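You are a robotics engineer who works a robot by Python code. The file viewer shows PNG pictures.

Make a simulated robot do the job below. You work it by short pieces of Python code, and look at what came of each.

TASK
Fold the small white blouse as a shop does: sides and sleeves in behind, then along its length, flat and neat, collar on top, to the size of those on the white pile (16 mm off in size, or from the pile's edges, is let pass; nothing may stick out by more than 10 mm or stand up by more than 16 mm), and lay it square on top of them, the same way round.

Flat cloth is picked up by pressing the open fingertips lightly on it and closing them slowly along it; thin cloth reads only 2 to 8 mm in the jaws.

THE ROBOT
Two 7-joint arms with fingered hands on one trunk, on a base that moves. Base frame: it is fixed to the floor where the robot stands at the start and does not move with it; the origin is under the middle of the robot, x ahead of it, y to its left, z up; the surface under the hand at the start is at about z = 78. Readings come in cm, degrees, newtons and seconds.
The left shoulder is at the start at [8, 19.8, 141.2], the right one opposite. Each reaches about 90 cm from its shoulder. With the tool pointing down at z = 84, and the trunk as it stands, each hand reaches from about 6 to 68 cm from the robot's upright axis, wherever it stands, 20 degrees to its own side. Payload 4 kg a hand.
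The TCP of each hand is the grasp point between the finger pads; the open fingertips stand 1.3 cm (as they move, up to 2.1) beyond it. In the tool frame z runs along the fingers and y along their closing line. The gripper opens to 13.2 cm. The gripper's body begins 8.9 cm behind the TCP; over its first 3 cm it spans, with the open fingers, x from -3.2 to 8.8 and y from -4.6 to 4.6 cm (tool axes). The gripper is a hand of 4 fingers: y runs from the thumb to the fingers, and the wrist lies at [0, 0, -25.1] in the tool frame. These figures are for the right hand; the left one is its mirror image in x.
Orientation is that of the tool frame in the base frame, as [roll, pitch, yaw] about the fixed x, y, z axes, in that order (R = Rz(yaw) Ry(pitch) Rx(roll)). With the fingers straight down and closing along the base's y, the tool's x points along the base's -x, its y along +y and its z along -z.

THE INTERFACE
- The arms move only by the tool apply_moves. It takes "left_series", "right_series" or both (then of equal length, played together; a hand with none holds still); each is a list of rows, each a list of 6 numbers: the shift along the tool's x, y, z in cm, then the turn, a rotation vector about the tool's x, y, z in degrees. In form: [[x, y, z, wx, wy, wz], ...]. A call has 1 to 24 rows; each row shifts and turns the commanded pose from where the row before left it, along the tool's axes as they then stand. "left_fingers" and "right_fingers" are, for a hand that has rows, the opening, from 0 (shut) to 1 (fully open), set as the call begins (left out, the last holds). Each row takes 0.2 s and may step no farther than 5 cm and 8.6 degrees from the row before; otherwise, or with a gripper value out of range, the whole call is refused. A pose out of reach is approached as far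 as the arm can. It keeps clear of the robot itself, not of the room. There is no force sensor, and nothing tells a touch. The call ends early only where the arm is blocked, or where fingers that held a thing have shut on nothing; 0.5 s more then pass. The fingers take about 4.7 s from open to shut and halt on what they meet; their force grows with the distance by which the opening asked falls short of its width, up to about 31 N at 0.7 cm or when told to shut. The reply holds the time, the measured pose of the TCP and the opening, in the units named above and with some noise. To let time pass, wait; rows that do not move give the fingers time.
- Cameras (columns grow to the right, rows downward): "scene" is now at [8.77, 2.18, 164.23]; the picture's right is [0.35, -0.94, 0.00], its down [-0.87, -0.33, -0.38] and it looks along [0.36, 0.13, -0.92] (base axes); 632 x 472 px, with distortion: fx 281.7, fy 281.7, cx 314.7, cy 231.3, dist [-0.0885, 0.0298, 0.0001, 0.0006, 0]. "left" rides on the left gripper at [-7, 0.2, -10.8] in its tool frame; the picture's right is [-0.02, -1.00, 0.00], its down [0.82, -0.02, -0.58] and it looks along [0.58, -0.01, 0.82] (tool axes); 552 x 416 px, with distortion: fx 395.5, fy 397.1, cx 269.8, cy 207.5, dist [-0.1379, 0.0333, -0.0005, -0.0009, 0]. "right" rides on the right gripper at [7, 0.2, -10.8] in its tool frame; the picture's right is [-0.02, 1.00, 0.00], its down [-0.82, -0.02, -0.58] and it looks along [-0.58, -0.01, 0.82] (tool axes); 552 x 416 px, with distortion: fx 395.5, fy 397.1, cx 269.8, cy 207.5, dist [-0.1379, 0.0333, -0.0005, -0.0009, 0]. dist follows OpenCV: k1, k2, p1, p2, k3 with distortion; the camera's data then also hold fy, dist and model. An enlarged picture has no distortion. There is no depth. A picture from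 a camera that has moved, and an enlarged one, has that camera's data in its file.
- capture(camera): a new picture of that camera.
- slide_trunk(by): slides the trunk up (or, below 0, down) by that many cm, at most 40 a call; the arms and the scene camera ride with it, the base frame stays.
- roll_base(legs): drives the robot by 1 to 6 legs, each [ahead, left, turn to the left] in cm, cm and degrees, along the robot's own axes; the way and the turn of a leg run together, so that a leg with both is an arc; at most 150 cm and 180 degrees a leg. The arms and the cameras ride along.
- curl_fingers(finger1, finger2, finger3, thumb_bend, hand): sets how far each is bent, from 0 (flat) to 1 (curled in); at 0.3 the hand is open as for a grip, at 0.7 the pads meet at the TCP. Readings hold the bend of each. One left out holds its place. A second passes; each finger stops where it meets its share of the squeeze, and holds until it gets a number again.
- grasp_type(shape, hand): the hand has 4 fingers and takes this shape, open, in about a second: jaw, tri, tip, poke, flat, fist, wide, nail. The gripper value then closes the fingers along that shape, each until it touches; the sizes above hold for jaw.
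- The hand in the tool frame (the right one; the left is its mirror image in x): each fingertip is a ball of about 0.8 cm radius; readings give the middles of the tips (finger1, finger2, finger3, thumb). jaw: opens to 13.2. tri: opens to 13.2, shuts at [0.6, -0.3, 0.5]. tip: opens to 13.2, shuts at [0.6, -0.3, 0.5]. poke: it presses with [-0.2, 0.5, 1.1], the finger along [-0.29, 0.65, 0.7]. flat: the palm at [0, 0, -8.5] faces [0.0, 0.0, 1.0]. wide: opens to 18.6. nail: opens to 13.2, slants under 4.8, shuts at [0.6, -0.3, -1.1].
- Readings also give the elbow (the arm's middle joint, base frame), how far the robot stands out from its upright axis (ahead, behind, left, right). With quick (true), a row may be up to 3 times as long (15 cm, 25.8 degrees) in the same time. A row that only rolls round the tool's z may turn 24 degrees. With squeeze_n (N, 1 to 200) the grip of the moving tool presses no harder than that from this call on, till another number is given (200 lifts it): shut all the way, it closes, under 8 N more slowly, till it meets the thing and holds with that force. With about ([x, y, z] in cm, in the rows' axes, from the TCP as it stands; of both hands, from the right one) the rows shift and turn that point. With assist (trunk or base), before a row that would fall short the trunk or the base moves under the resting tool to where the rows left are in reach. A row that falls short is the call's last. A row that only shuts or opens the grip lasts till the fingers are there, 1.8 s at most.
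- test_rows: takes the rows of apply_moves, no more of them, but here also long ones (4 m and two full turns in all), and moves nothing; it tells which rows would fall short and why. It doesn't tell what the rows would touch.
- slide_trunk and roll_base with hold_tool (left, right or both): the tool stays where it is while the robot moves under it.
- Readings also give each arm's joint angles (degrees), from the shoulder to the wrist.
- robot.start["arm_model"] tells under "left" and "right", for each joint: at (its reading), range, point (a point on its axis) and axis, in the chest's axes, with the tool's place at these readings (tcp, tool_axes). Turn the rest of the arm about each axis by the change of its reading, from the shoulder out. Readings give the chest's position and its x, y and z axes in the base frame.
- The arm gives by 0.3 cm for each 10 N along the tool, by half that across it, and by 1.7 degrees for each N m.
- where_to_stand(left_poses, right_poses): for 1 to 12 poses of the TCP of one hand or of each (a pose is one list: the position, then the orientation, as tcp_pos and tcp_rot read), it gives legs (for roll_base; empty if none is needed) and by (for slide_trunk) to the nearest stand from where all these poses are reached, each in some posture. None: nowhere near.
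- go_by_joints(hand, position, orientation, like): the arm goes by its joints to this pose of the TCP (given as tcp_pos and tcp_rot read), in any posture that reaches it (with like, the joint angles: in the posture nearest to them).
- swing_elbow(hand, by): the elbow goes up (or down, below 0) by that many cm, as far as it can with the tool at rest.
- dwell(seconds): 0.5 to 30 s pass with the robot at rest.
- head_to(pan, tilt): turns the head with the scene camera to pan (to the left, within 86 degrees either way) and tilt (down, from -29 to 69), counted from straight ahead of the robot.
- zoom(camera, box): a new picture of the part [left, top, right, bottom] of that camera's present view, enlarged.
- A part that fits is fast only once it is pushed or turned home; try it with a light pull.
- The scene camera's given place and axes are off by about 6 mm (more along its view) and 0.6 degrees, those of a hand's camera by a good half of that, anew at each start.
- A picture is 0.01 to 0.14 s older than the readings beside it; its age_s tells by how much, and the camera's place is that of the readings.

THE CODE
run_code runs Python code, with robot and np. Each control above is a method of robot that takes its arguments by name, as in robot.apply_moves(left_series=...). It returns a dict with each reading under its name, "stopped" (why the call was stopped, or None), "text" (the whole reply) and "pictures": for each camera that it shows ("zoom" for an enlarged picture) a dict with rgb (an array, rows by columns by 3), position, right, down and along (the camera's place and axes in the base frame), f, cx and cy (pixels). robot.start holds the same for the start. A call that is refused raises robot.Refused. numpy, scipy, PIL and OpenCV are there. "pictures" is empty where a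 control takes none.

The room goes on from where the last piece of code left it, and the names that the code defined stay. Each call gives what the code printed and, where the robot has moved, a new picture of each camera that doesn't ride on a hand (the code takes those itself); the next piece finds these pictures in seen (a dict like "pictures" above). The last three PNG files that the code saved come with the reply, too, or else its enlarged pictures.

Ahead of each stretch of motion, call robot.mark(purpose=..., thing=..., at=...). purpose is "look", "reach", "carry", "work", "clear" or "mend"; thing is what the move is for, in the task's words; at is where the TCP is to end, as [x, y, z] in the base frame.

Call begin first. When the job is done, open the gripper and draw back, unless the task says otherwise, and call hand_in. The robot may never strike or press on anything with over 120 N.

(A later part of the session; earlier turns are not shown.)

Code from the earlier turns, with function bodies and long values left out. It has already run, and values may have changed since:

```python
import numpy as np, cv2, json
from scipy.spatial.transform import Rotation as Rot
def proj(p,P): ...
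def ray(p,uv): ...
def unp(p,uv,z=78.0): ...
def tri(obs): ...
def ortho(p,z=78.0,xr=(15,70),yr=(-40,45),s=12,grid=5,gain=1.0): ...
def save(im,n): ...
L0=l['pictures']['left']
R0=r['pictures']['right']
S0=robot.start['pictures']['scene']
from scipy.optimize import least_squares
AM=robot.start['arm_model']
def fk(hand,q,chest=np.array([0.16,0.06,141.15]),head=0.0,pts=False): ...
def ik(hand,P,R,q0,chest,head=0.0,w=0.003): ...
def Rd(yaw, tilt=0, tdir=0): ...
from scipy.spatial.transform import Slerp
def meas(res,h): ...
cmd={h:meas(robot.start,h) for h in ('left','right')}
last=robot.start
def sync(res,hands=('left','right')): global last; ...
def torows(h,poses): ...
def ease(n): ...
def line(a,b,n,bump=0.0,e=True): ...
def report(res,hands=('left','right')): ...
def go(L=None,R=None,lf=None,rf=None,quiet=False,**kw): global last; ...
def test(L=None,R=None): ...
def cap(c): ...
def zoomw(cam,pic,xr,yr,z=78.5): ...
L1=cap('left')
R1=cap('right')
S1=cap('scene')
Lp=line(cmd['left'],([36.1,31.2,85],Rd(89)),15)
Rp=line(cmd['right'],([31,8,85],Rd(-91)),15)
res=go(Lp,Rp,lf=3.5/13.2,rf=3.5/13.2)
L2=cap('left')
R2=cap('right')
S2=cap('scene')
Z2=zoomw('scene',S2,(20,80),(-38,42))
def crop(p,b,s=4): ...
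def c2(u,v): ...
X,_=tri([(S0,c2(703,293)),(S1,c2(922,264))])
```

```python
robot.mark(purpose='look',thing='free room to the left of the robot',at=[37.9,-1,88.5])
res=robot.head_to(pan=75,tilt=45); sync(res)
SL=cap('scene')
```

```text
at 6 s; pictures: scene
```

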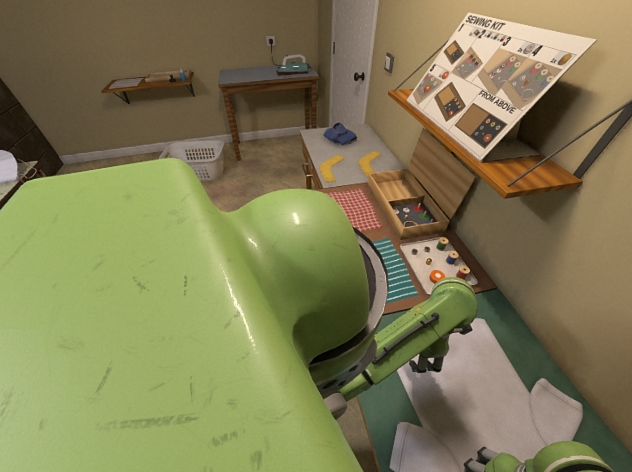

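```python
robot.mark(purpose='mend',thing='stand clear of the rack, in front of the white blouse',at=[46,11,88.5])
res=robot.head_to(pan=0,tilt=64)
res=robot.roll_base(legs=[[8,12,0]]); sync(res); report(res); print(res['robot x, y, heading'])
L3=cap('left');R3=cap('right');S3=cap('scene')
save(L3['rgb'],'a.png');save(R3['rgb'],'b.png')
Z3=zoomw('scene',S3,(20,80),(-38,42)); save(ortho(Z3,xr=(15,85)),'c.png')
ch=np.array(res['chest position'])
q=np.array(res['right_joint angles'])
for p,r_ in line(cmd['right'],([31,8,80],Rd(-91)),6):
    q,e=ik('right',p,r_,q,ch); print(q.round(),round(e,2),fk('right',q,ch,pts=True)[2][2:4].ravel())
```

```text
left pos [45.97 38.51 88.36] d [0. 0. 0.] drot [0. 0. 0.] w 3.69 tips [ 2.66  0.52  2.48  0.49 -2.46  0.5  -2.59  0.53] q [  12.  -38.   66.   83.   57. -144.  123.]
right pos [45.89 11.14 88.47] d [0. 0. 0.] drot [0. 0. 0.] w 3.54 tips [ 2.54  0.45  2.53  0.58 -2.56  0.56 -2.61  0.48] q [-32. -31.  72.  67. 127. 138.  58.]
t 9.7 stopped None chest [8.18, 12.32, 132.36]
[8.08, 12.29, 0.3]
[-33. -35.  72.  69. 129. 136.  52.] 0.0 [  7.93 -12.77 118.63  18.87  -5.64 107.46]
[-35. -41.  72.  73. 132. 132.  43.] 0.0 [  6.96 -13.82 119.72  16.61  -7.09 107.2 ]
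[-37. -48.  71.  77. 135. 126.  33.] 0.0 [  6.16 -15.03 121.06  14.13  -8.95 107.1 ]
[-40. -53.  70.  81. 139. 121.  23.] 0.0 [  5.76 -16.24 122.35  11.97 -10.96 107.22]
[-44. -58.  68.  84. 142. 116.  15.] 0.0 [  5.75 -17.26 123.36  10.49 -12.76 107.47]
[-46. -60.  66.  85. 143. 112.  10.] 0.0 [  5.91 -17.95 123.98   9.72 -14.02 107.69]
at 10 s; pictures: scene, a.png, b.png, c.png
```

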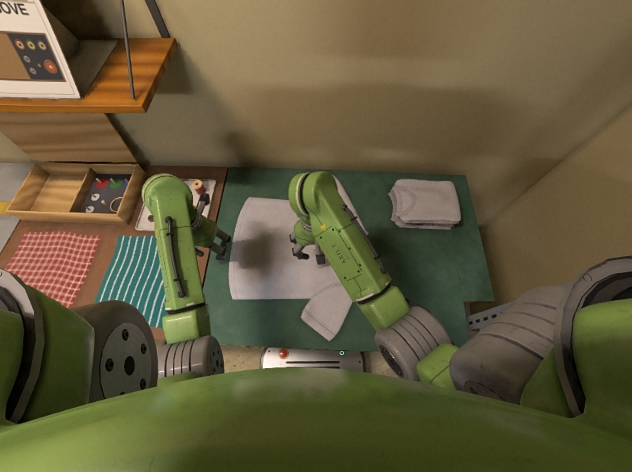

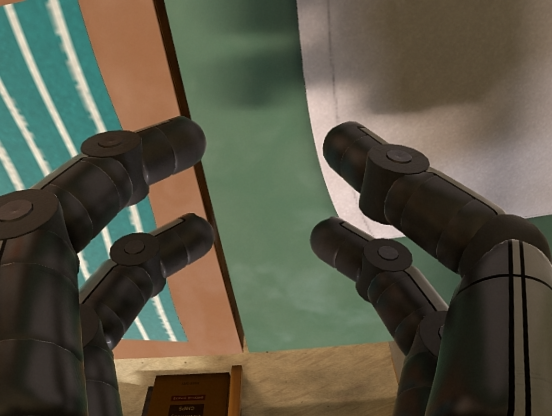

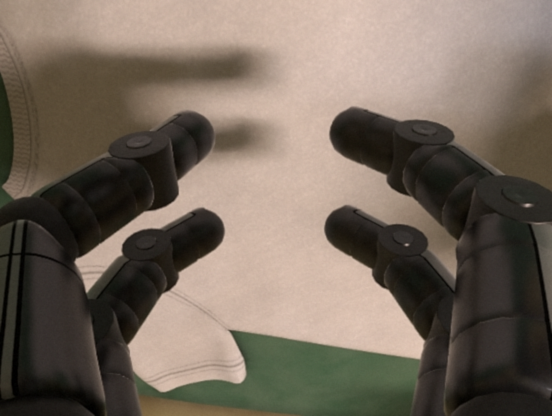

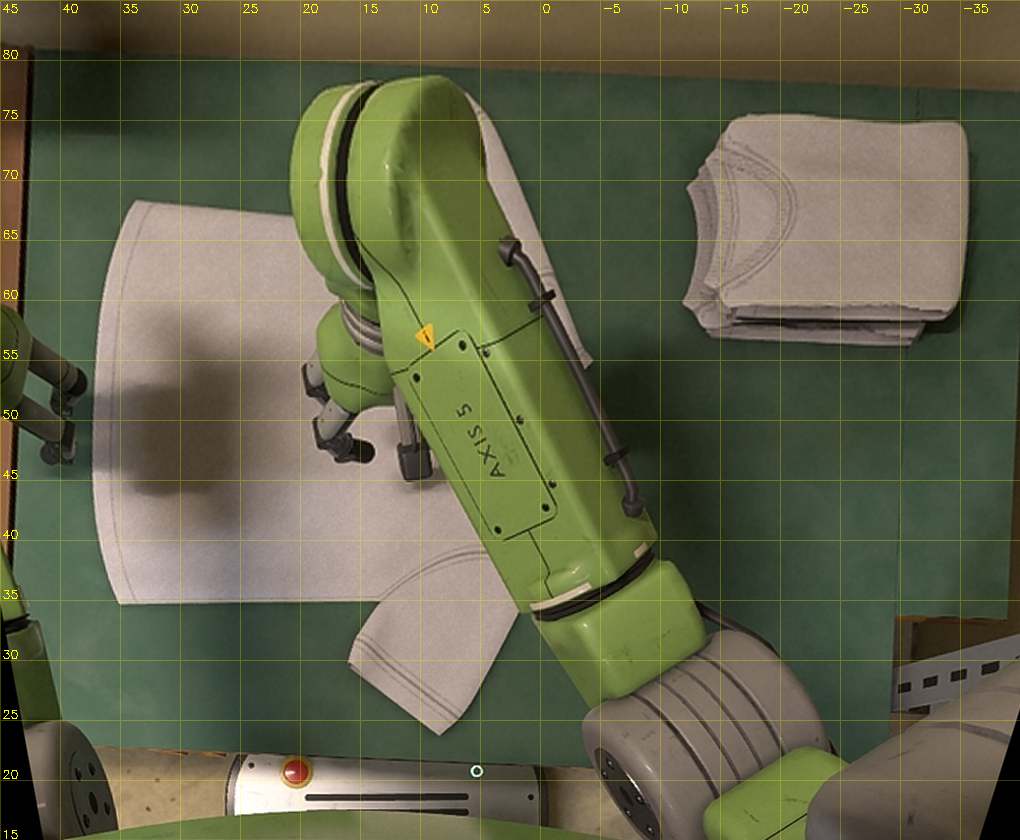

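```python
ZP3=robot.zoom(camera='scene',box=[378,168,472,238])['pictures']['zoom']
save(cv2.resize(ZP3['rgb'],None,fx=1.6,fy=1.6,interpolation=cv2.INTER_CUBIC),'a.png')
save(np.hstack([ortho(L0,xr=(20,45),yr=(5,42),s=14),ortho(L1,xr=(20,45),yr=(5,42),s=14)]),'b.png')
save(np.hstack([ortho(R0,xr=(35,80),yr=(-25,15),s=13),ortho(R1,xr=(35,80),yr=(-25,15),s=13)]),'c.png')
```

```text
at 10 s; pictures: a.png, b.png, c.png
```

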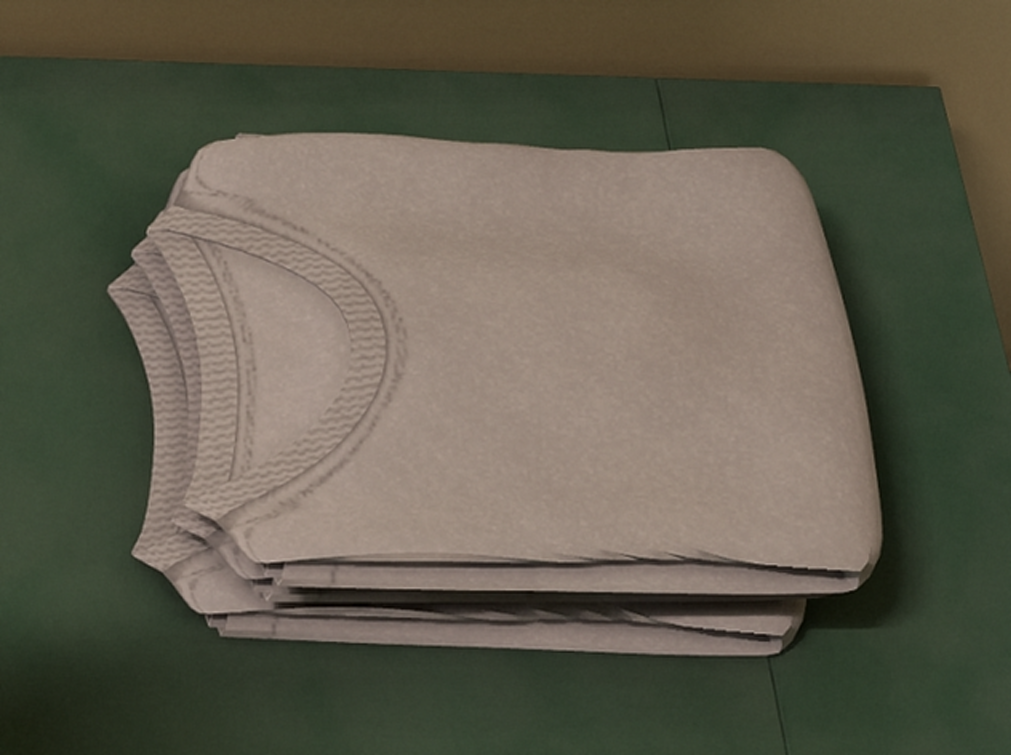

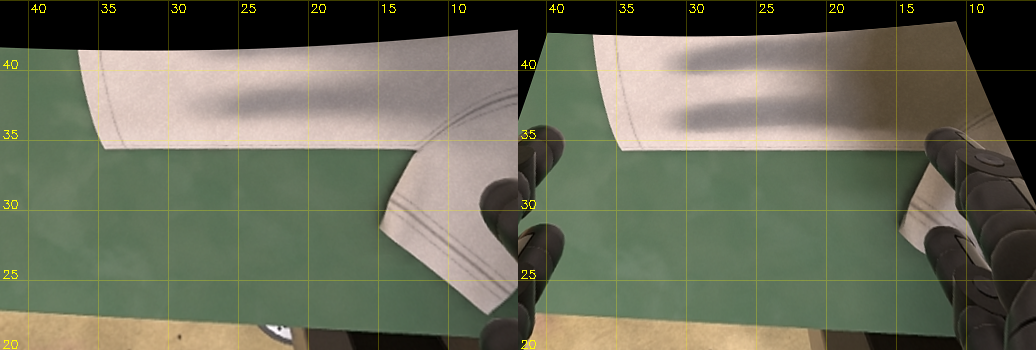

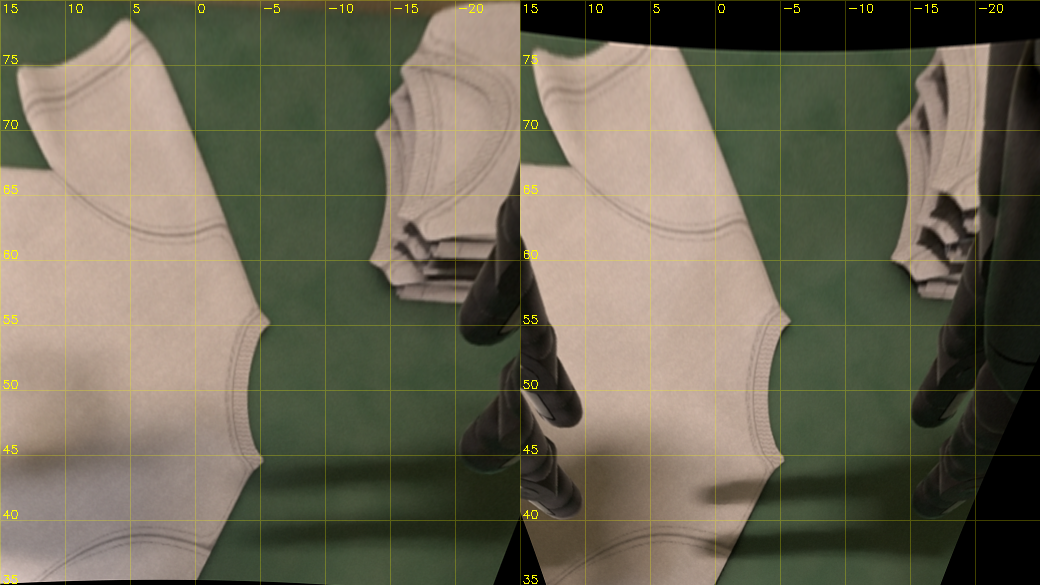

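```python
for nm,uv,zz in [('top near L',(260,562),82.3),('top near mid',(560,556),82.3),('top near R',(860,572),82),('top lower near',(560,590),81.2),('far L',(300,132),82.5),('far mid',(600,152),82.3),('far R',(760,149),82.2),('fold far',(808,190),82),('fold mid',(852,350),82),('fold near',(882,520),82),('tip near',(185,508),82.2),('tip far',(147,230),82.2),('bot near L',(222,637),78.1),('bot near R',(780,655),78.1),('bot tip near',(132,553),78.6),('bot tip far',(107,291),78.6),('hem end',(272,580),81.5)]:
    print(nm,unp(ZP3,np.array(uv)/1.6,zz))
save(ortho(Z3,z=78.2,xr=(20,80),yr=(-8,42),s=16),'a.png')
save(ortho(Z2,z=78.2,xr=(20,80),yr=(-8,42),s=16),'b.png')
```

```text
top near L [ 57.1  -14.19  82.3 ]
top near mid [ 57.28 -22.88  82.3 ]
top near R [ 56.89 -31.6   82.  ]
top lower near [ 56.75 -23.2   81.2 ]
far L [ 72.13 -17.5   82.5 ]
far mid [ 71.49 -26.78  82.3 ]
far R [ 71.67 -31.83  82.2 ]
fold far [ 70.26 -33.09  82.  ]
fold mid [ 64.44 -33.11  82.  ]
fold near [ 58.6  -32.64  82.  ]
tip near [ 58.95 -12.29  82.2 ]
tip far [ 68.69 -12.4   82.2 ]
bot near L [ 56.8 -14.2  78.1]
bot near R [ 56.15 -30.86  78.1 ]
bot tip near [ 59.41 -11.69  78.6 ]
bot tip far [ 68.86 -12.04  78.6 ]
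hem end [ 56.94 -14.74  81.5 ]
at 10 s; pictures: a.png, b.png
```

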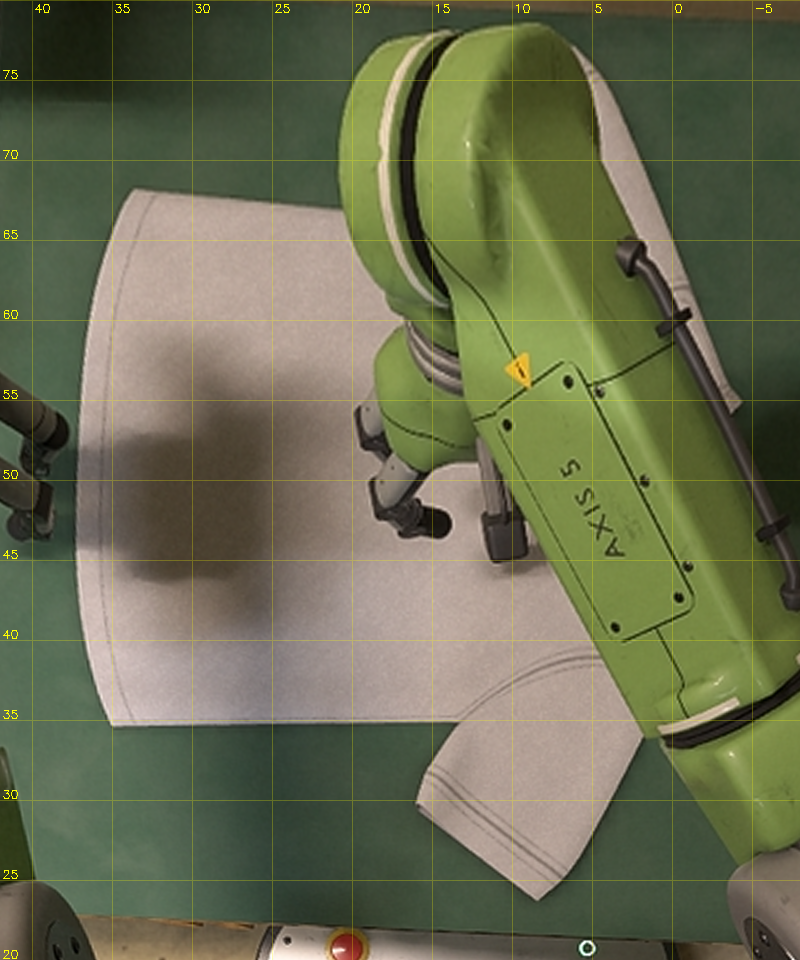

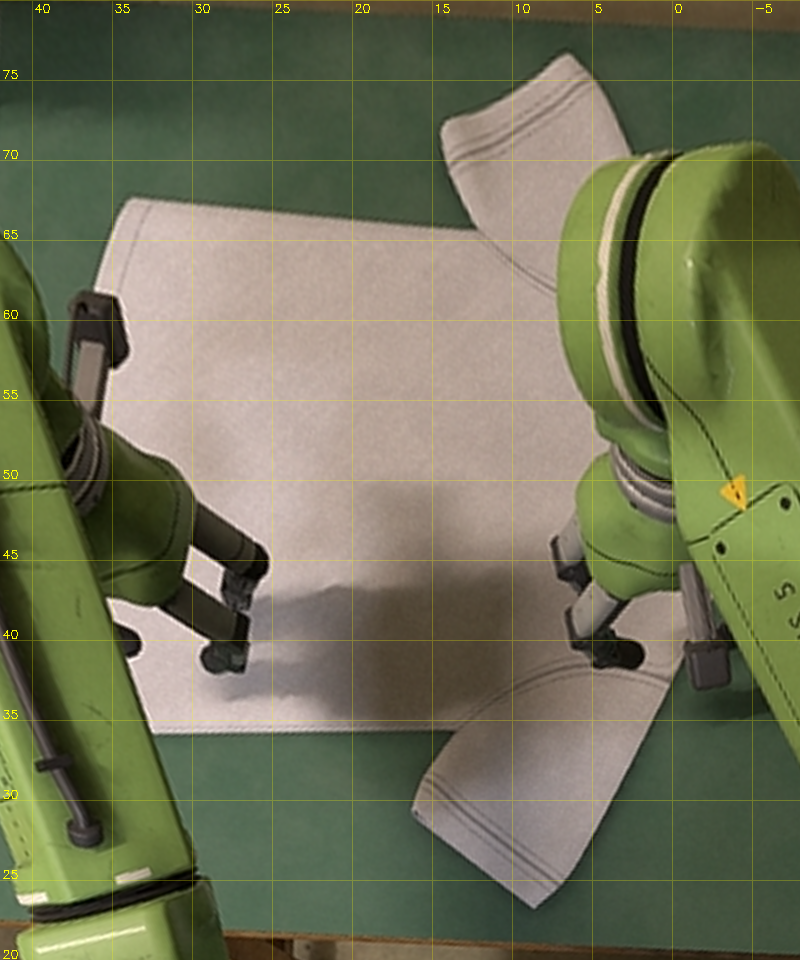

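```python
robot.mark(purpose='reach',thing='near side and sleeve of the white blouse',at=[30.5,8,79.4])
Lp=line(cmd['left'],([37.3,31.2,81.5],Rd(89)),13); Rp=line(cmd['right'],([30.5,8,81.5],Rd(-92)),13)
test(Lp,Rp)
res=go(Lp,Rp)
L4=cap('left');R4=cap('right');S4=cap('scene')
save(np.hstack([L4['rgb'],R4['rgb']]),'a.png')
save(np.hstack([ortho(L4,z=78.2,xr=(25,50),yr=(22,42),s=22,grid=2),ortho(R4,z=78.2,xr=(20,45),yr=(0,22),s=22,grid=2)]),'b.png')
print(res['right_elbow'],res['left_elbow'])
```

```text
every row is in reach
left fingertips at the last pose, as now bent (base frame): [[39.8, 29.3, 81.1], [39.8, 32.9, 81.1], [34.8, 33.0, 81.1], [34.6, 29.4, 81.1]]
right fingertips at the last pose, as now bent (base frame): [[27.8, 6.2, 81.0], [27.9, 9.8, 81.0], [33.1, 9.6, 81.0], [33.0, 6.0, 81.0]]
STOPPED stopped in row 5 (left hand): the arm was blocked (arm near the robot's body); the commanded pose is now the measured one
t: 10.9
left_tcp_pos: [44.59, 37.28, 87.27]
left_tcp_rot: [-179.9, -0.2, 156.1]
left_grip_width: 3.67
left_shape: jaw
left_bend: [0.59, 0.6, 0.6, 0.59]
left_fingertips: [[-1.82, 2.66, 0.52], [1.83, 2.48, 0.49], [1.84, -2.46, 0.5], [-1.8, -2.59, 0.53]]
left_joint angles: [10.7, -40.1, 63.1, 87.0, 55.7, -142.3, 111.2]
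left_elbow: [15.1, 31.7, 105.5]
right_tcp_pos: [43.4, 10.6, 87.33]
right_tcp_rot: [-179.8, -0.4, -156.8]
right_grip_width: 3.54
right_shape: jaw
right_bend: [0.59, 0.59, 0.59, 0.6]
right_fingertips: [[1.8, 2.54, 0.45], [-1.79, 2.53, 0.58], [-1.74, -2.56, 0.56], [1.73, -2.61, 0.48]]
right_joint angles: [-33.8, -36.9, 72.7, 70.5, 128.9, 135.8, 49.5]
right_elbow: [18.1, -6.1, 107.4]
left joints allow a turn about the tool's z of: [300.0, 0.0]
right joints allow a turn about the tool's z of: [140.0, -230.0]
trunk travel left (down, up): [-73.3, 10.7]
robot x, y, heading: [8.06, 12.27, 0.3]
stands out: [46.0, 28.0, 32.0, 33.0]
chest position: [8.2, 12.27, 132.36]
chest axes: [[1.0, -0.002, -0.0017], [0.002, 1.0, -0.0007], [0.0017, 0.0007, 1.0]]
head pan, tilt: [-0.1, 64.0]
stopped in row 5 (left hand): the arm was blocked (arm near the robot's body); the commanded pose is now the measured one
left pos [44.59 37.28 87.27] d [7.29 6.08 5.77] drot [ 0.1  0.2 67.1] w 3.67 tips [ 2.66  0.52  2.48  0.49 -2.46  0.5  -2.59  0.53] q [  11.  -40.   63.   87.   56. -142.  111.]
right pos [43.4  10.6  87.33] d [12.9   2.6   5.83] drot [ -0.5   0.1 -64.8] w 3.54 tips [ 2.54  0.45  2.53  0.58 -2.56  0.56 -2.61  0.48] q [-34. -37.  73.  70. 129. 136.  50.]
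t 10.9 stopped stopped in row 5 (left hand): the arm was blocked (arm near the robot's body); the commanded pose is now the measured one chest [8.2, 12.27, 132.36]
[18.1, -6.1, 107.4] [15.1, 31.7, 105.5]
at 11 s; pictures: scene, a.png, b.png
```

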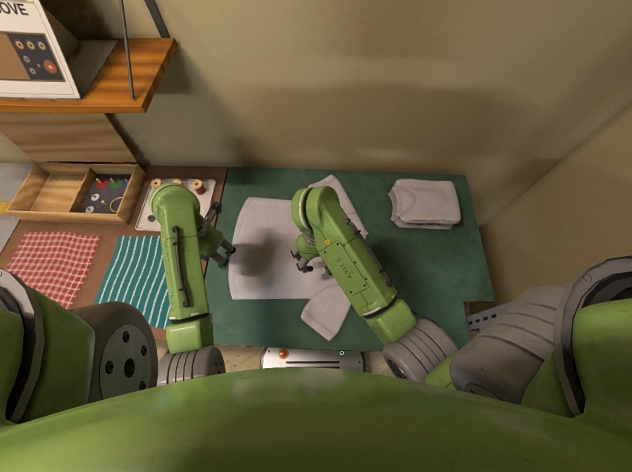

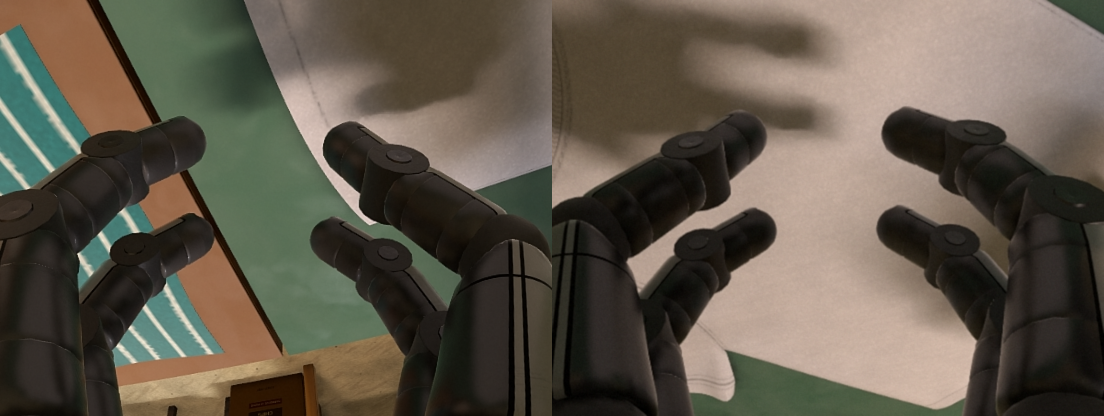

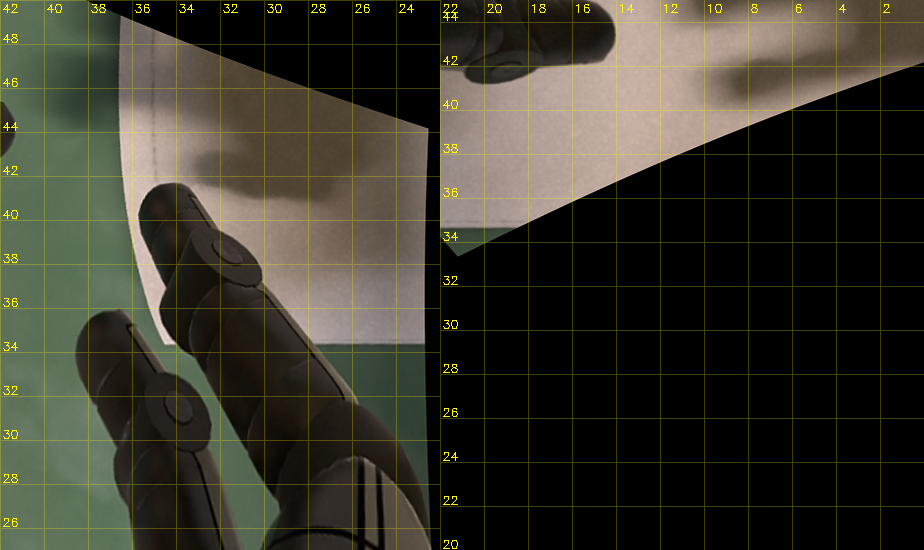

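```python
sync(res); ch=np.array(res['chest position'])
def ikj2(hand,P,R,q0,ch,j2,head=0.3):
    lo,hi=np.array(AM[hand]['range']).T
    def f(q):
        p,r_=fk(hand,q,ch,head)
        return np.r_[p-P,Rot.from_matrix(r_@R.T).as_rotvec()*30,0.05*(q[1]-j2)]
    s=least_squares(f,np.clip(q0,lo+1.1,hi-1.1),bounds=(lo+1,hi-1)); return s.x,np.linalg.norm(s.fun[:6])
q0=np.array(res['left_joint angles'])
for nm,P,R in [('now',cmd['left'][0],cmd['left'][1]),('grasp',np.array([37.3,31.2,79.5]),Rd(89)),('top',np.array([43,31.2,85]),Rd(89,15,180)),('end',np.array([48,31.2,81]),Rd(89,30,180))]:
    for j2 in (-40,-30,-20,-10):
        q,e=ikj2('left',P,R,q0,ch,j2); print(nm,q.round(),round(e,2),fk('left',q,ch,0.3,pts=True)[2][2:4].ravel())
for d in ([-1,0,0],[0,-1,0],[0,0,-1],[0,1,0]):
    print(d); test(L=[(cmd['left'][0]+np.array(d)*k*3,cmd['left'][1]) for k in (1,2,3)])
print(tri([(S0,(226,56)),(S3,(140,112))]))
```

```text
now [  10.  -40.   64.   86.   55. -142.  111.] 0.0 [  5.33  30.06 119.51  15.23  31.88 105.59]
now [  10.  -30.   47.   98.   65. -154.  121.] 0.0 [  7.69  30.5  117.84  15.97  32.02 102.86]
now [  10.  -23.   36.  105.   73. -163.  129.] 0.05 [  9.37  30.8  116.98  16.47  32.11 101.39]
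now [  10.  -23.   35.  106.   73. -163.  129.] 0.18 [  9.56  30.84 116.9   16.48  32.11 101.22]
grasp [  -2.  -40.   33.  108.   44. -126.   46.] 0.0 [  5.16  32.42 119.51   6.68  32.37 102.4 ]
grasp [  -2.  -30.   15.  119.   48. -131.   49.] 0.0 [  7.56  32.33 117.84   6.86  32.37 100.67]
grasp [  -2.  -20.   -3.  129.   50. -134.   51.] 0.0 [ 10.21  32.23 116.6    7.    32.36  99.73]
grasp [  -2.  -10.  -23.  139.   50. -134.   51.] 0.0 [ 13.04  32.12 115.85   6.99  32.36  99.77]
top [  -2.  -40.   80.   57.   60. -147.   60.] 0.0 [  5.16  32.27 119.51  18.8   31.94 109.08]
top [  -2.  -33.   65.   70.   74. -163.   74.] 0.02 [  6.92  32.23 118.22  18.98  31.94 105.99]
top [  -2.  -32.   65.   70.   74. -163.   74.] 0.11 [  7.    32.23 118.17  19.04  31.94 105.93]
top [  -2.  -32.   64.   71.   74. -163.   74.] 0.19 [  7.07  32.23 118.13  19.09  31.94 105.86]
end [  -1.   -7.   69.   19.   57. -144.   57.] 0.37 [ 13.97  32.05 115.71  30.52  31.75 111.13]
end [  -1.   -6.   69.   19.   58. -144.   57.] 0.26 [ 14.1   32.05 115.7   30.65  31.74 111.11]
end [  -1.   -6.   68.   19.   58. -144.   57.] 0.16 [ 14.24  32.04 115.68  30.79  31.74 111.08]
end [  -1.   -5.   68.   19.   58. -144.   57.] 0.05 [ 14.38  32.04 115.67  30.92  31.74 111.05]
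[-1, 0, 0]
every row is in reach
left fingertips at the last pose, as now bent (base frame): [[38.1, 38.9, 86.8], [34.8, 40.2, 86.8], [32.8, 35.7, 86.8], [36.0, 34.1, 86.8]]
[0, -1, 0]
every row is in reach
left fingertips at the last pose, as now bent (base frame): [[47.1, 29.9, 86.9], [43.8, 31.3, 86.9], [41.8, 26.7, 86.9], [45.0, 25.1, 86.9]]
[0, 0, -1]
every row is in reach
left fingertips at the last pose, as now bent (base frame): [[47.2, 38.9, 77.9], [43.8, 40.3, 77.9], [41.8, 35.7, 77.9], [45.1, 34.1, 77.9]]
[0, 1, 0]
every row is in reach
left fingertips at the last pose, as now bent (base frame): [[47.1, 47.9, 86.9], [43.8, 49.2, 86.9], [41.8, 44.7, 86.9], [45.0, 43.1, 86.9]]
(array([ 79.21,  59.69, 104.25]), [array([0. , 0.6]), array([-0.2, -0.7])])
at 11 s; pictures: scene
```

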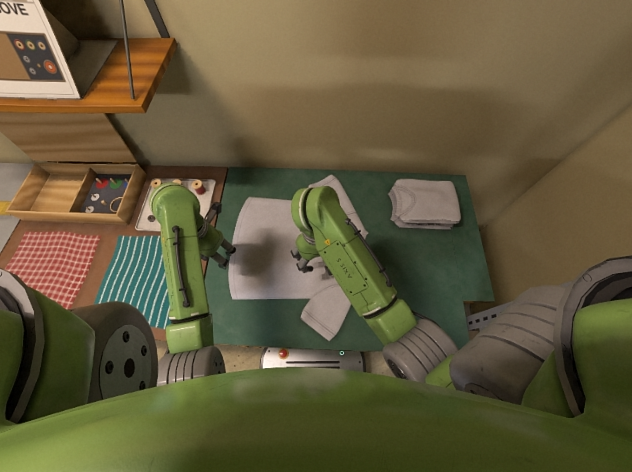

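```python
robot.mark(purpose='mend',thing='left elbow clear of the trunk',at=[44.6,37.3,87.3])
res=robot.swing_elbow(hand='left',by=-2.7); sync(res); report(res); print(res['text'][-600:])
robot.mark(purpose='reach',thing='near side and sleeve of the white blouse',at=[30.5,8,79.4])
Lp=line(cmd['left'],([37.3,31.2,81.5],Rd(89)),16); Rp=line(cmd['right'],([30.5,8,81.5],Rd(-92)),16)
res=go(Lp,Rp)
if res['stopped']: sync(res)
L4=cap('left');R4=cap('right');S4=cap('scene')
save(np.hstack([L4['rgb'],R4['rgb']]),'a.png')
save(np.hstack([ortho(L4,z=78.2,xr=(25,50),yr=(22,42),s=22,grid=2),ortho(R4,z=78.2,xr=(20,45),yr=(0,22),s=22,grid=2)]),'b.png')
print(res['right_elbow'],res['left_elbow'])
```

```text
left pos [44.56 37.25 87.31] d [0. 0. 0.] drot [0. 0. 0.] w 3.67 tips [ 2.66  0.52  2.48  0.49 -2.46  0.5  -2.59  0.53] q [  11.  -40.   63.   88.   57. -144.  112.]
right pos [43.38 10.57 87.37] d [0. 0. 0.] drot [0. 0. 0.] w 3.54 tips [ 2.54  0.45  2.53  0.58 -2.56  0.56 -2.61  0.48] q [-34. -37.  73.  70. 128. 136.  49.]
t 11.7 stopped None chest [8.13, 12.23, 132.1]
 10.57, 87.37]
right_tcp_rot: [-179.8, -0.4, -156.8]
right_grip_width: 3.54
right_shape: jaw
right_bend: [0.59, 0.59, 0.59, 0.6]
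right_fingertips: [[1.8, 2.54, 0.45], [-1.79, 2.53, 0.58], [-1.74, -2.56, 0.56], [1.73, -2.61, 0.48]]
right_joint angles: [-33.8, -37.1, 73.3, 70.5, 128.5, 136.3, 49.2]
right_elbow: [18.2, -6.1, 107.3]
trunk travel left (down, up): [-73.3, 10.7]
robot x, y, heading: [8.06, 12.27, 0.3]
stands out: [46.0, 28.0, 32.0, 33.0]
chest position: [8.13, 12.23, 132.1]
chest axes: [[1.0, -0.002, -0.0011], [0.002, 1.0, -0.0004], [0.0011, 0.0004, 1.0]]
head pan, tilt: [-0.1, 64.0]
STOPPED stopped in row 4 (left hand): the arm was blocked (arm near the robot's body); the commanded pose is now the measured one
t: 12.7
left_tcp_pos: [44.03, 36.89, 86.91]
left_tcp_rot: [-179.8, -0.3, 151.2]
left_grip_width: 3.67
left_shape: jaw
left_bend: [0.59, 0.6, 0.6, 0.59]
left_fingertips: [[-1.82, 2.66, 0.52], [1.83, 2.48, 0.49], [1.84, -2.46, 0.5], [-1.8, -2.59, 0.53]]
left_joint angles: [10.2, -40.4, 61.7, 88.9, 56.3, -143.1, 107.5]
left_elbow: [14.6, 31.7, 105.0]
right_tcp_pos: [42.44, 10.35, 87.0]
right_tcp_rot: [-179.8, -0.5, -152.2]
right_grip_width: 3.54
right_shape: jaw
right_bend: [0.59, 0.59, 0.59, 0.6]
right_fingertips: [[1.8, 2.54, 0.45], [-1.79, 2.53, 0.58], [-1.74, -2.56, 0.56], [1.73, -2.61, 0.48]]
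right_joint angles: [-34.4, -39.3, 73.4, 72.0, 129.1, 135.4, 45.8]
right_elbow: [17.4, -6.6, 107.2]
left joints allow a turn about the tool's z of: [290.0, 0.0]
right joints allow a turn about the tool's z of: [150.0, -220.0]
trunk travel left (down, up): [-73.1, 10.9]
robot x, y, heading: [8.06, 12.27, 0.3]
stands out: [45.0, 28.0, 32.0, 34.0]
chest position: [8.15, 12.24, 132.1]
chest axes: [[1.0, -0.002, -0.0013], [0.002, 1.0, -0.0005], [0.0013, 0.0005, 1.0]]
head pan, tilt: [-0.1, 64.0]
stopped in row 4 (left hand): the arm was blocked (arm near the robot's body); the commanded pose is now the measured one
left pos [44.03 36.89 86.91] d [6.73 5.69 5.41] drot [ 0.2  0.3 62.2] w 3.67 tips [ 2.66  0.52  2.48  0.49 -2.46  0.5  -2.59  0.53] q [  10.  -40.   62.   89.   56. -143.  108.]
right pos [42.44 10.35 87.  ] d [11.94  2.35  5.5 ] drot [ -0.6   0.1 -60.2] w 3.54 tips [ 2.54  0.45  2.53  0.58 -2.56  0.56 -2.61  0.48] q [-34. -39.  73.  72. 129. 135.  46.]
t 12.7 stopped stopped in row 4 (left hand): the arm was blocked (arm near the robot's body); the commanded pose is now the measured one chest [8.15, 12.24, 132.1]
[17.4, -6.6, 107.2] [14.6, 31.7, 105.0]
at 13 s; pictures: scene, a.png, b.png
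```

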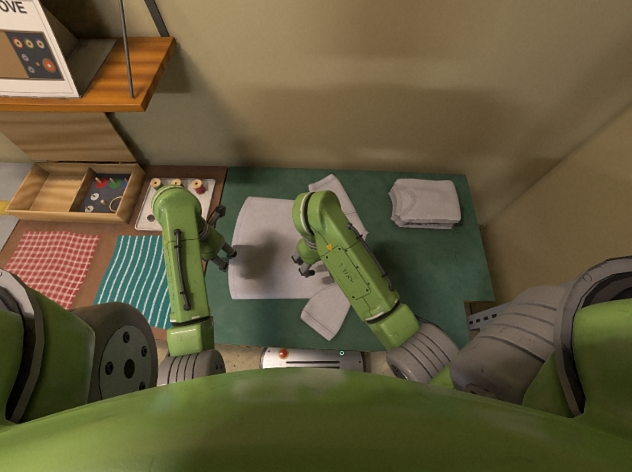

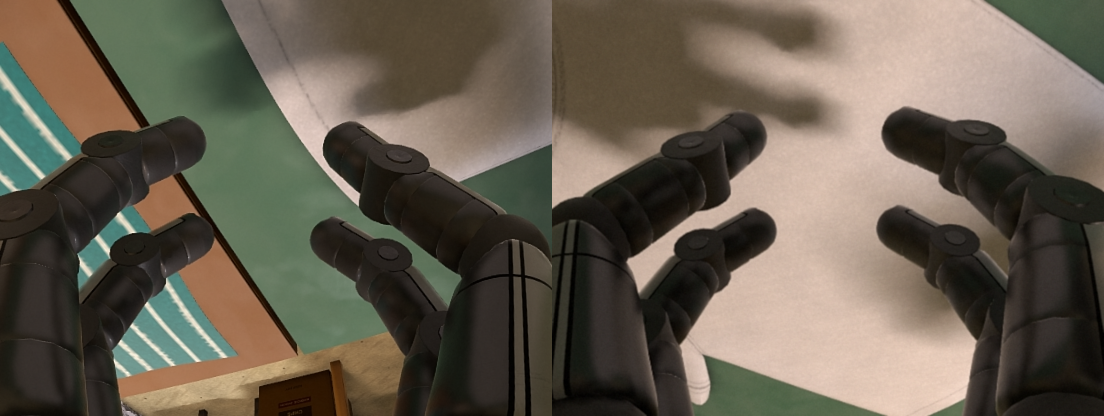

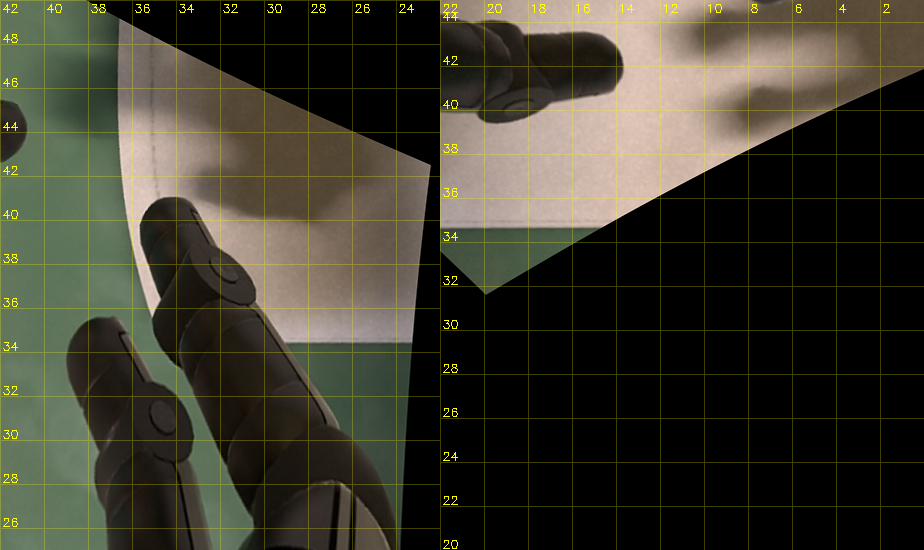

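```python
robot.mark(purpose='reach',thing='near side and sleeve of the white blouse',at=[30.5,8,79.4])
res=robot.roll_base(legs=[[-7.5,0,0]]); sync(res); report(res); print(res['robot x, y, heading'])
Lp=line(cmd['left'],([37.3,31.2,81.5],Rd(89)),12); Rp=line(cmd['right'],([30.5,8,81.5],Rd(-92)),12)
res=go(Lp,Rp)
if res['stopped']: sync(res)
L4=cap('left');R4=cap('right');S4=cap('scene')
save(np.hstack([L4['rgb'],R4['rgb']]),'a.png')
save(np.hstack([ortho(L4,z=78.2,xr=(25,50),yr=(22,42),s=22,grid=2),ortho(R4,z=78.2,xr=(20,45),yr=(0,22),s=22,grid=2)]),'b.png')
print(res['text'])
```

```text
left pos [36.26 36.82 86.96] d [0. 0. 0.] drot [0. 0. 0.] w 3.67 tips [ 2.66  0.52  2.48  0.49 -2.46  0.5  -2.59  0.53] q [  10.  -40.   62.   89.   56. -143.  108.]
right pos [34.66 10.34 87.08] d [0. 0. 0.] drot [0. 0. 0.] w 3.54 tips [ 2.54  0.45  2.53  0.58 -2.56  0.56 -2.61  0.48] q [-34. -39.  73.  72. 129. 135.  46.]
t 15.0 stopped None chest [0.29, 12.23, 132.1]
[0.67, 11.97, 0.0]
left pos [37.38 31.18 81.49] d [ 0.08 -0.02 -0.01] drot [0.1 0.3 0.1] w 3.67 tips [ 2.66  0.52  2.48  0.49 -2.46  0.5  -2.59  0.53] q [  -1.  -30.   42.   94.   50. -135.   51.]
right pos [30.66  7.95 81.5 ] d [ 0.16 -0.05  0.  ] drot [-0.1  0.3 -0. ] w 3.54 tips [ 2.54  0.45  2.53  0.58 -2.56  0.56 -2.61  0.48] q [-35. -52.  74.  74. 140. 118.  -3.]
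t 18.7 stopped None chest [0.56, 12.21, 131.92]
t: 18.7
left_tcp_pos: [37.38, 31.18, 81.49]
left_tcp_rot: [-179.7, -0.1, 89.1]
left_grip_width: 3.67
left_shape: jaw
left_bend: [0.59, 0.6, 0.6, 0.59]
left_fingertips: [[-1.82, 2.66, 0.52], [1.83, 2.48, 0.49], [1.84, -2.46, 0.5], [-1.8, -2.59, 0.53]]
left_joint angles: [-1.4, -30.3, 42.5, 93.7, 50.1, -134.8, 50.8]
left_elbow: [7.1, 32.0, 101.8]
right_tcp_pos: [30.66, 7.95, 81.5]
right_tcp_rot: [179.7, -0.1, -92.0]
right_grip_width: 3.54
right_shape: jaw
right_bend: [0.59, 0.59, 0.59, 0.6]
right_fingertips: [[1.8, 2.54, 0.45], [-1.79, 2.53, 0.58], [-1.74, -2.56, 0.56], [1.73, -2.61, 0.48]]
right_joint angles: [-35.0, -51.8, 73.8, 73.5, 140.4, 117.8, -2.8]
right_elbow: [5.5, -9.6, 107.3]
left joints allow a turn about the tool's z of: [230.0, -130.0]
right joints allow a turn about the tool's z of: [180.0, -170.0]
trunk travel left (down, up): [-73.1, 10.9]
robot x, y, heading: [0.71, 11.97, 0.0]
stands out: [43.0, 28.0, 28.0, 35.0]
chest position: [0.56, 12.21, 131.92]
chest axes: [[1.0, -0.0021, -0.0007], [0.0021, 1.0, -0.0001], [0.0007, 0.0001, 1.0]]
head pan, tilt: [-0.1, 64.0]
at 19 s; pictures: scene, a.png, b.png
```

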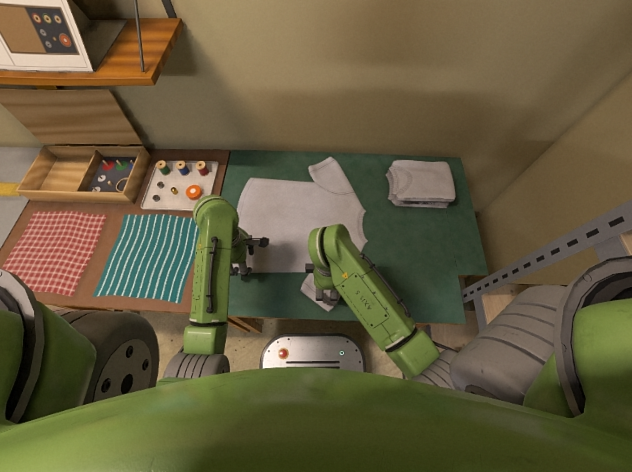

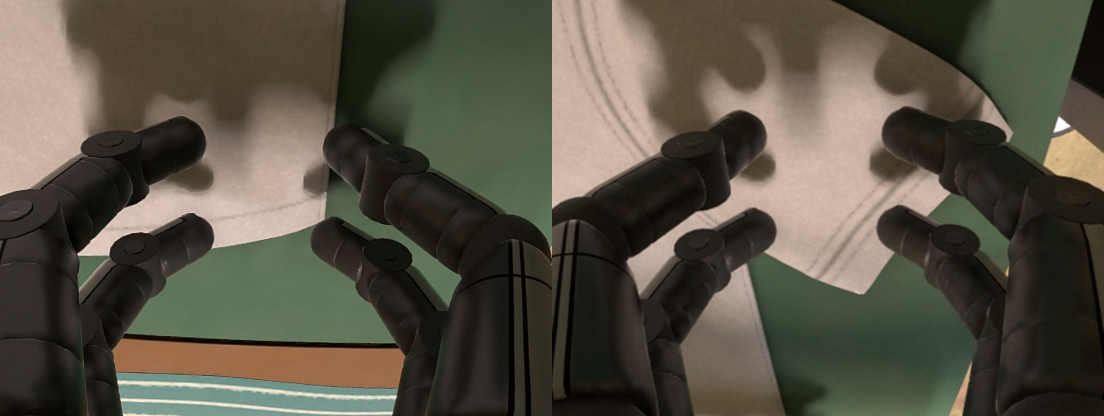

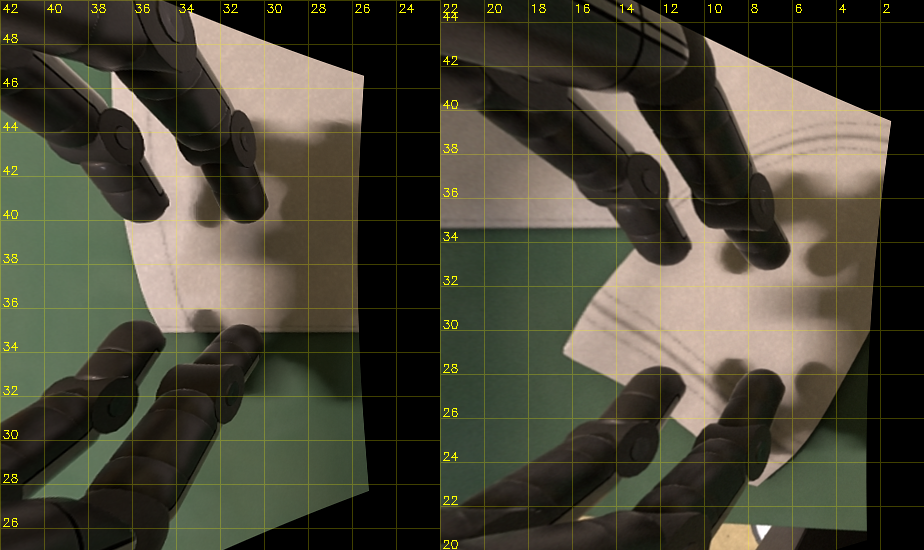

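```python
def tipsw(res,h):
    P,R=meas(res,h); return P+np.array(res[h+'_fingertips'])@R.T
ims=[]
for h in ('left','right'):
    zz=robot.zoom(camera=h,box=[140,90,410,290])['pictures']['zoom']
    im=cv2.resize(np.clip(zz['rgb']*1.5,0,255).astype('uint8'),None,fx=2,fy=2,interpolation=cv2.INTER_CUBIC)
    T=tipsw(res,h)
    for t in T:
        d=t-zz['position']; D=np.linalg.norm(d); d/=D; a=np.cross(d,[0,0,1]);a/=np.linalg.norm(a);b=np.cross(d,a)
        th=np.linspace(0,2*np.pi,40); C=t+0.8*(np.outer(np.cos(th),a)+np.outer(np.sin(th),b))
        uv,_=proj(zz,C)
        for p in uv: cv2.circle(im,(int(round(p[0]*2+.5)),int(round(p[1]*2+.5))),1,(255,0,0),-1)
    save(im,h+'.png')
Z4=zoomw('scene',S4,(20,80),(-10,42)); save(ortho(Z4,z=78.2,xr=(20,80),yr=(-8,42),s=16),'c.png')
```

```text
at 19 s; pictures: left.png, right.png, c.png
```

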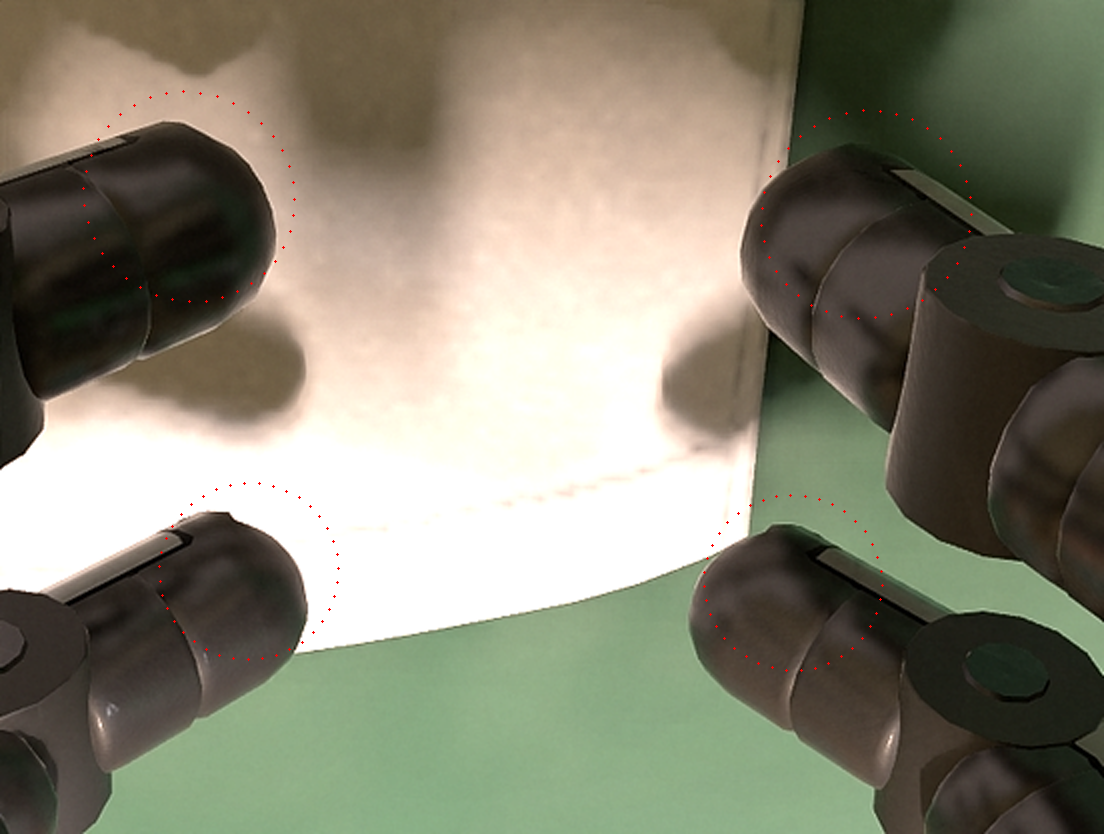

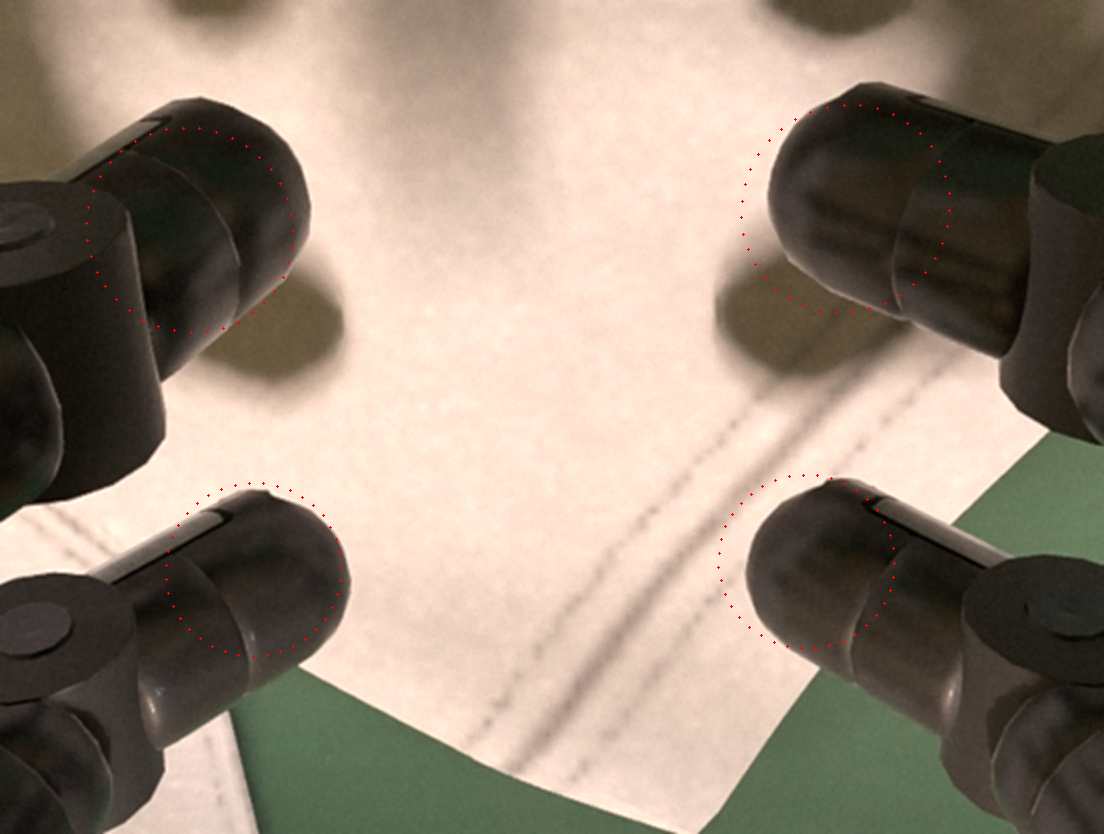

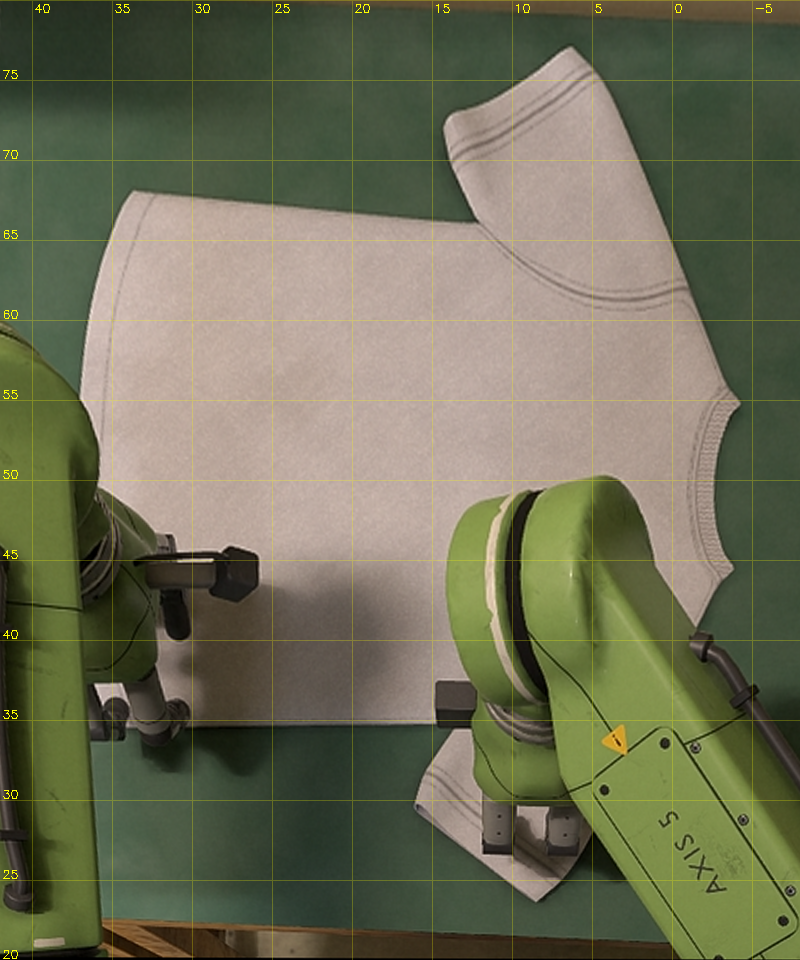

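```python
CORR={'left':(0.17,-0.23),'right':(-0.15,0.12)}
def fix(p,c):
    if c in CORR:
        p=dict(p); p['position']=p['position']+CORR[c][0]*p['right']+CORR[c][1]*p['down']
    return p
def cap(c): return fix(robot.capture(camera=c)['pictures'][c],c)
def zm(c,b): return fix(robot.zoom(camera=c,box=b)['pictures']['zoom'],c)
RL,RR=cmd['left'][1],cmd['right'][1]
res=go(line(cmd['left'],([37.6,31.2,79.7],RL),3),line(cmd['right'],([30.5,8,79.7],RR),3))
for zt in (79.45,79.2):
    res=go([([37.6,31.2,zt],RL)],[([30.5,8,zt],RR)])
    if res['left_tcp_pos'][2]-zt>0.1 or res['stopped']: break
save(np.hstack([cap('left')['rgb'],cap('right')['rgb']]),'a.png')
```

```text
left pos [37.71 31.21 79.68] d [ 0.11  0.01 -0.02] drot [0.1 0.3 0.1] w 3.67 tips [ 2.66  0.52  2.48  0.49 -2.46  0.5  -2.59  0.53] q [  -1.  -28.   39.   92.   47. -130.   48.]
right pos [30.59  7.99 79.65] d [ 0.09 -0.01 -0.05] drot [-0.1  0.3 -0. ] w 3.54 tips [ 2.54  0.45  2.53  0.58 -2.56  0.56 -2.61  0.48] q [-35. -50.  71.  72. 142. 115.  -1.]
t 19.8 stopped None chest [0.56, 12.2, 131.92]
left pos [37.7  31.21 79.58] d [0.1  0.01 0.13] drot [0.  0.2 0.1] w 3.69 tips [ 2.66  0.52  2.48  0.49 -2.46  0.5  -2.59  0.53] q [  -1.  -28.   39.   92.   47. -130.   47.]
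right pos [30.65  8.02 79.58] d [0.15 0.02 0.13] drot [0.  0.3 0. ] w 3.53 tips [ 2.54  0.45  2.53  0.58 -2.56  0.56 -2.56  0.53] q [-35. -50.  70.  72. 142. 114.  -1.]
t 20.1 stopped None chest [0.54, 12.19, 131.93]
at 20 s; pictures: scene, a.png
```

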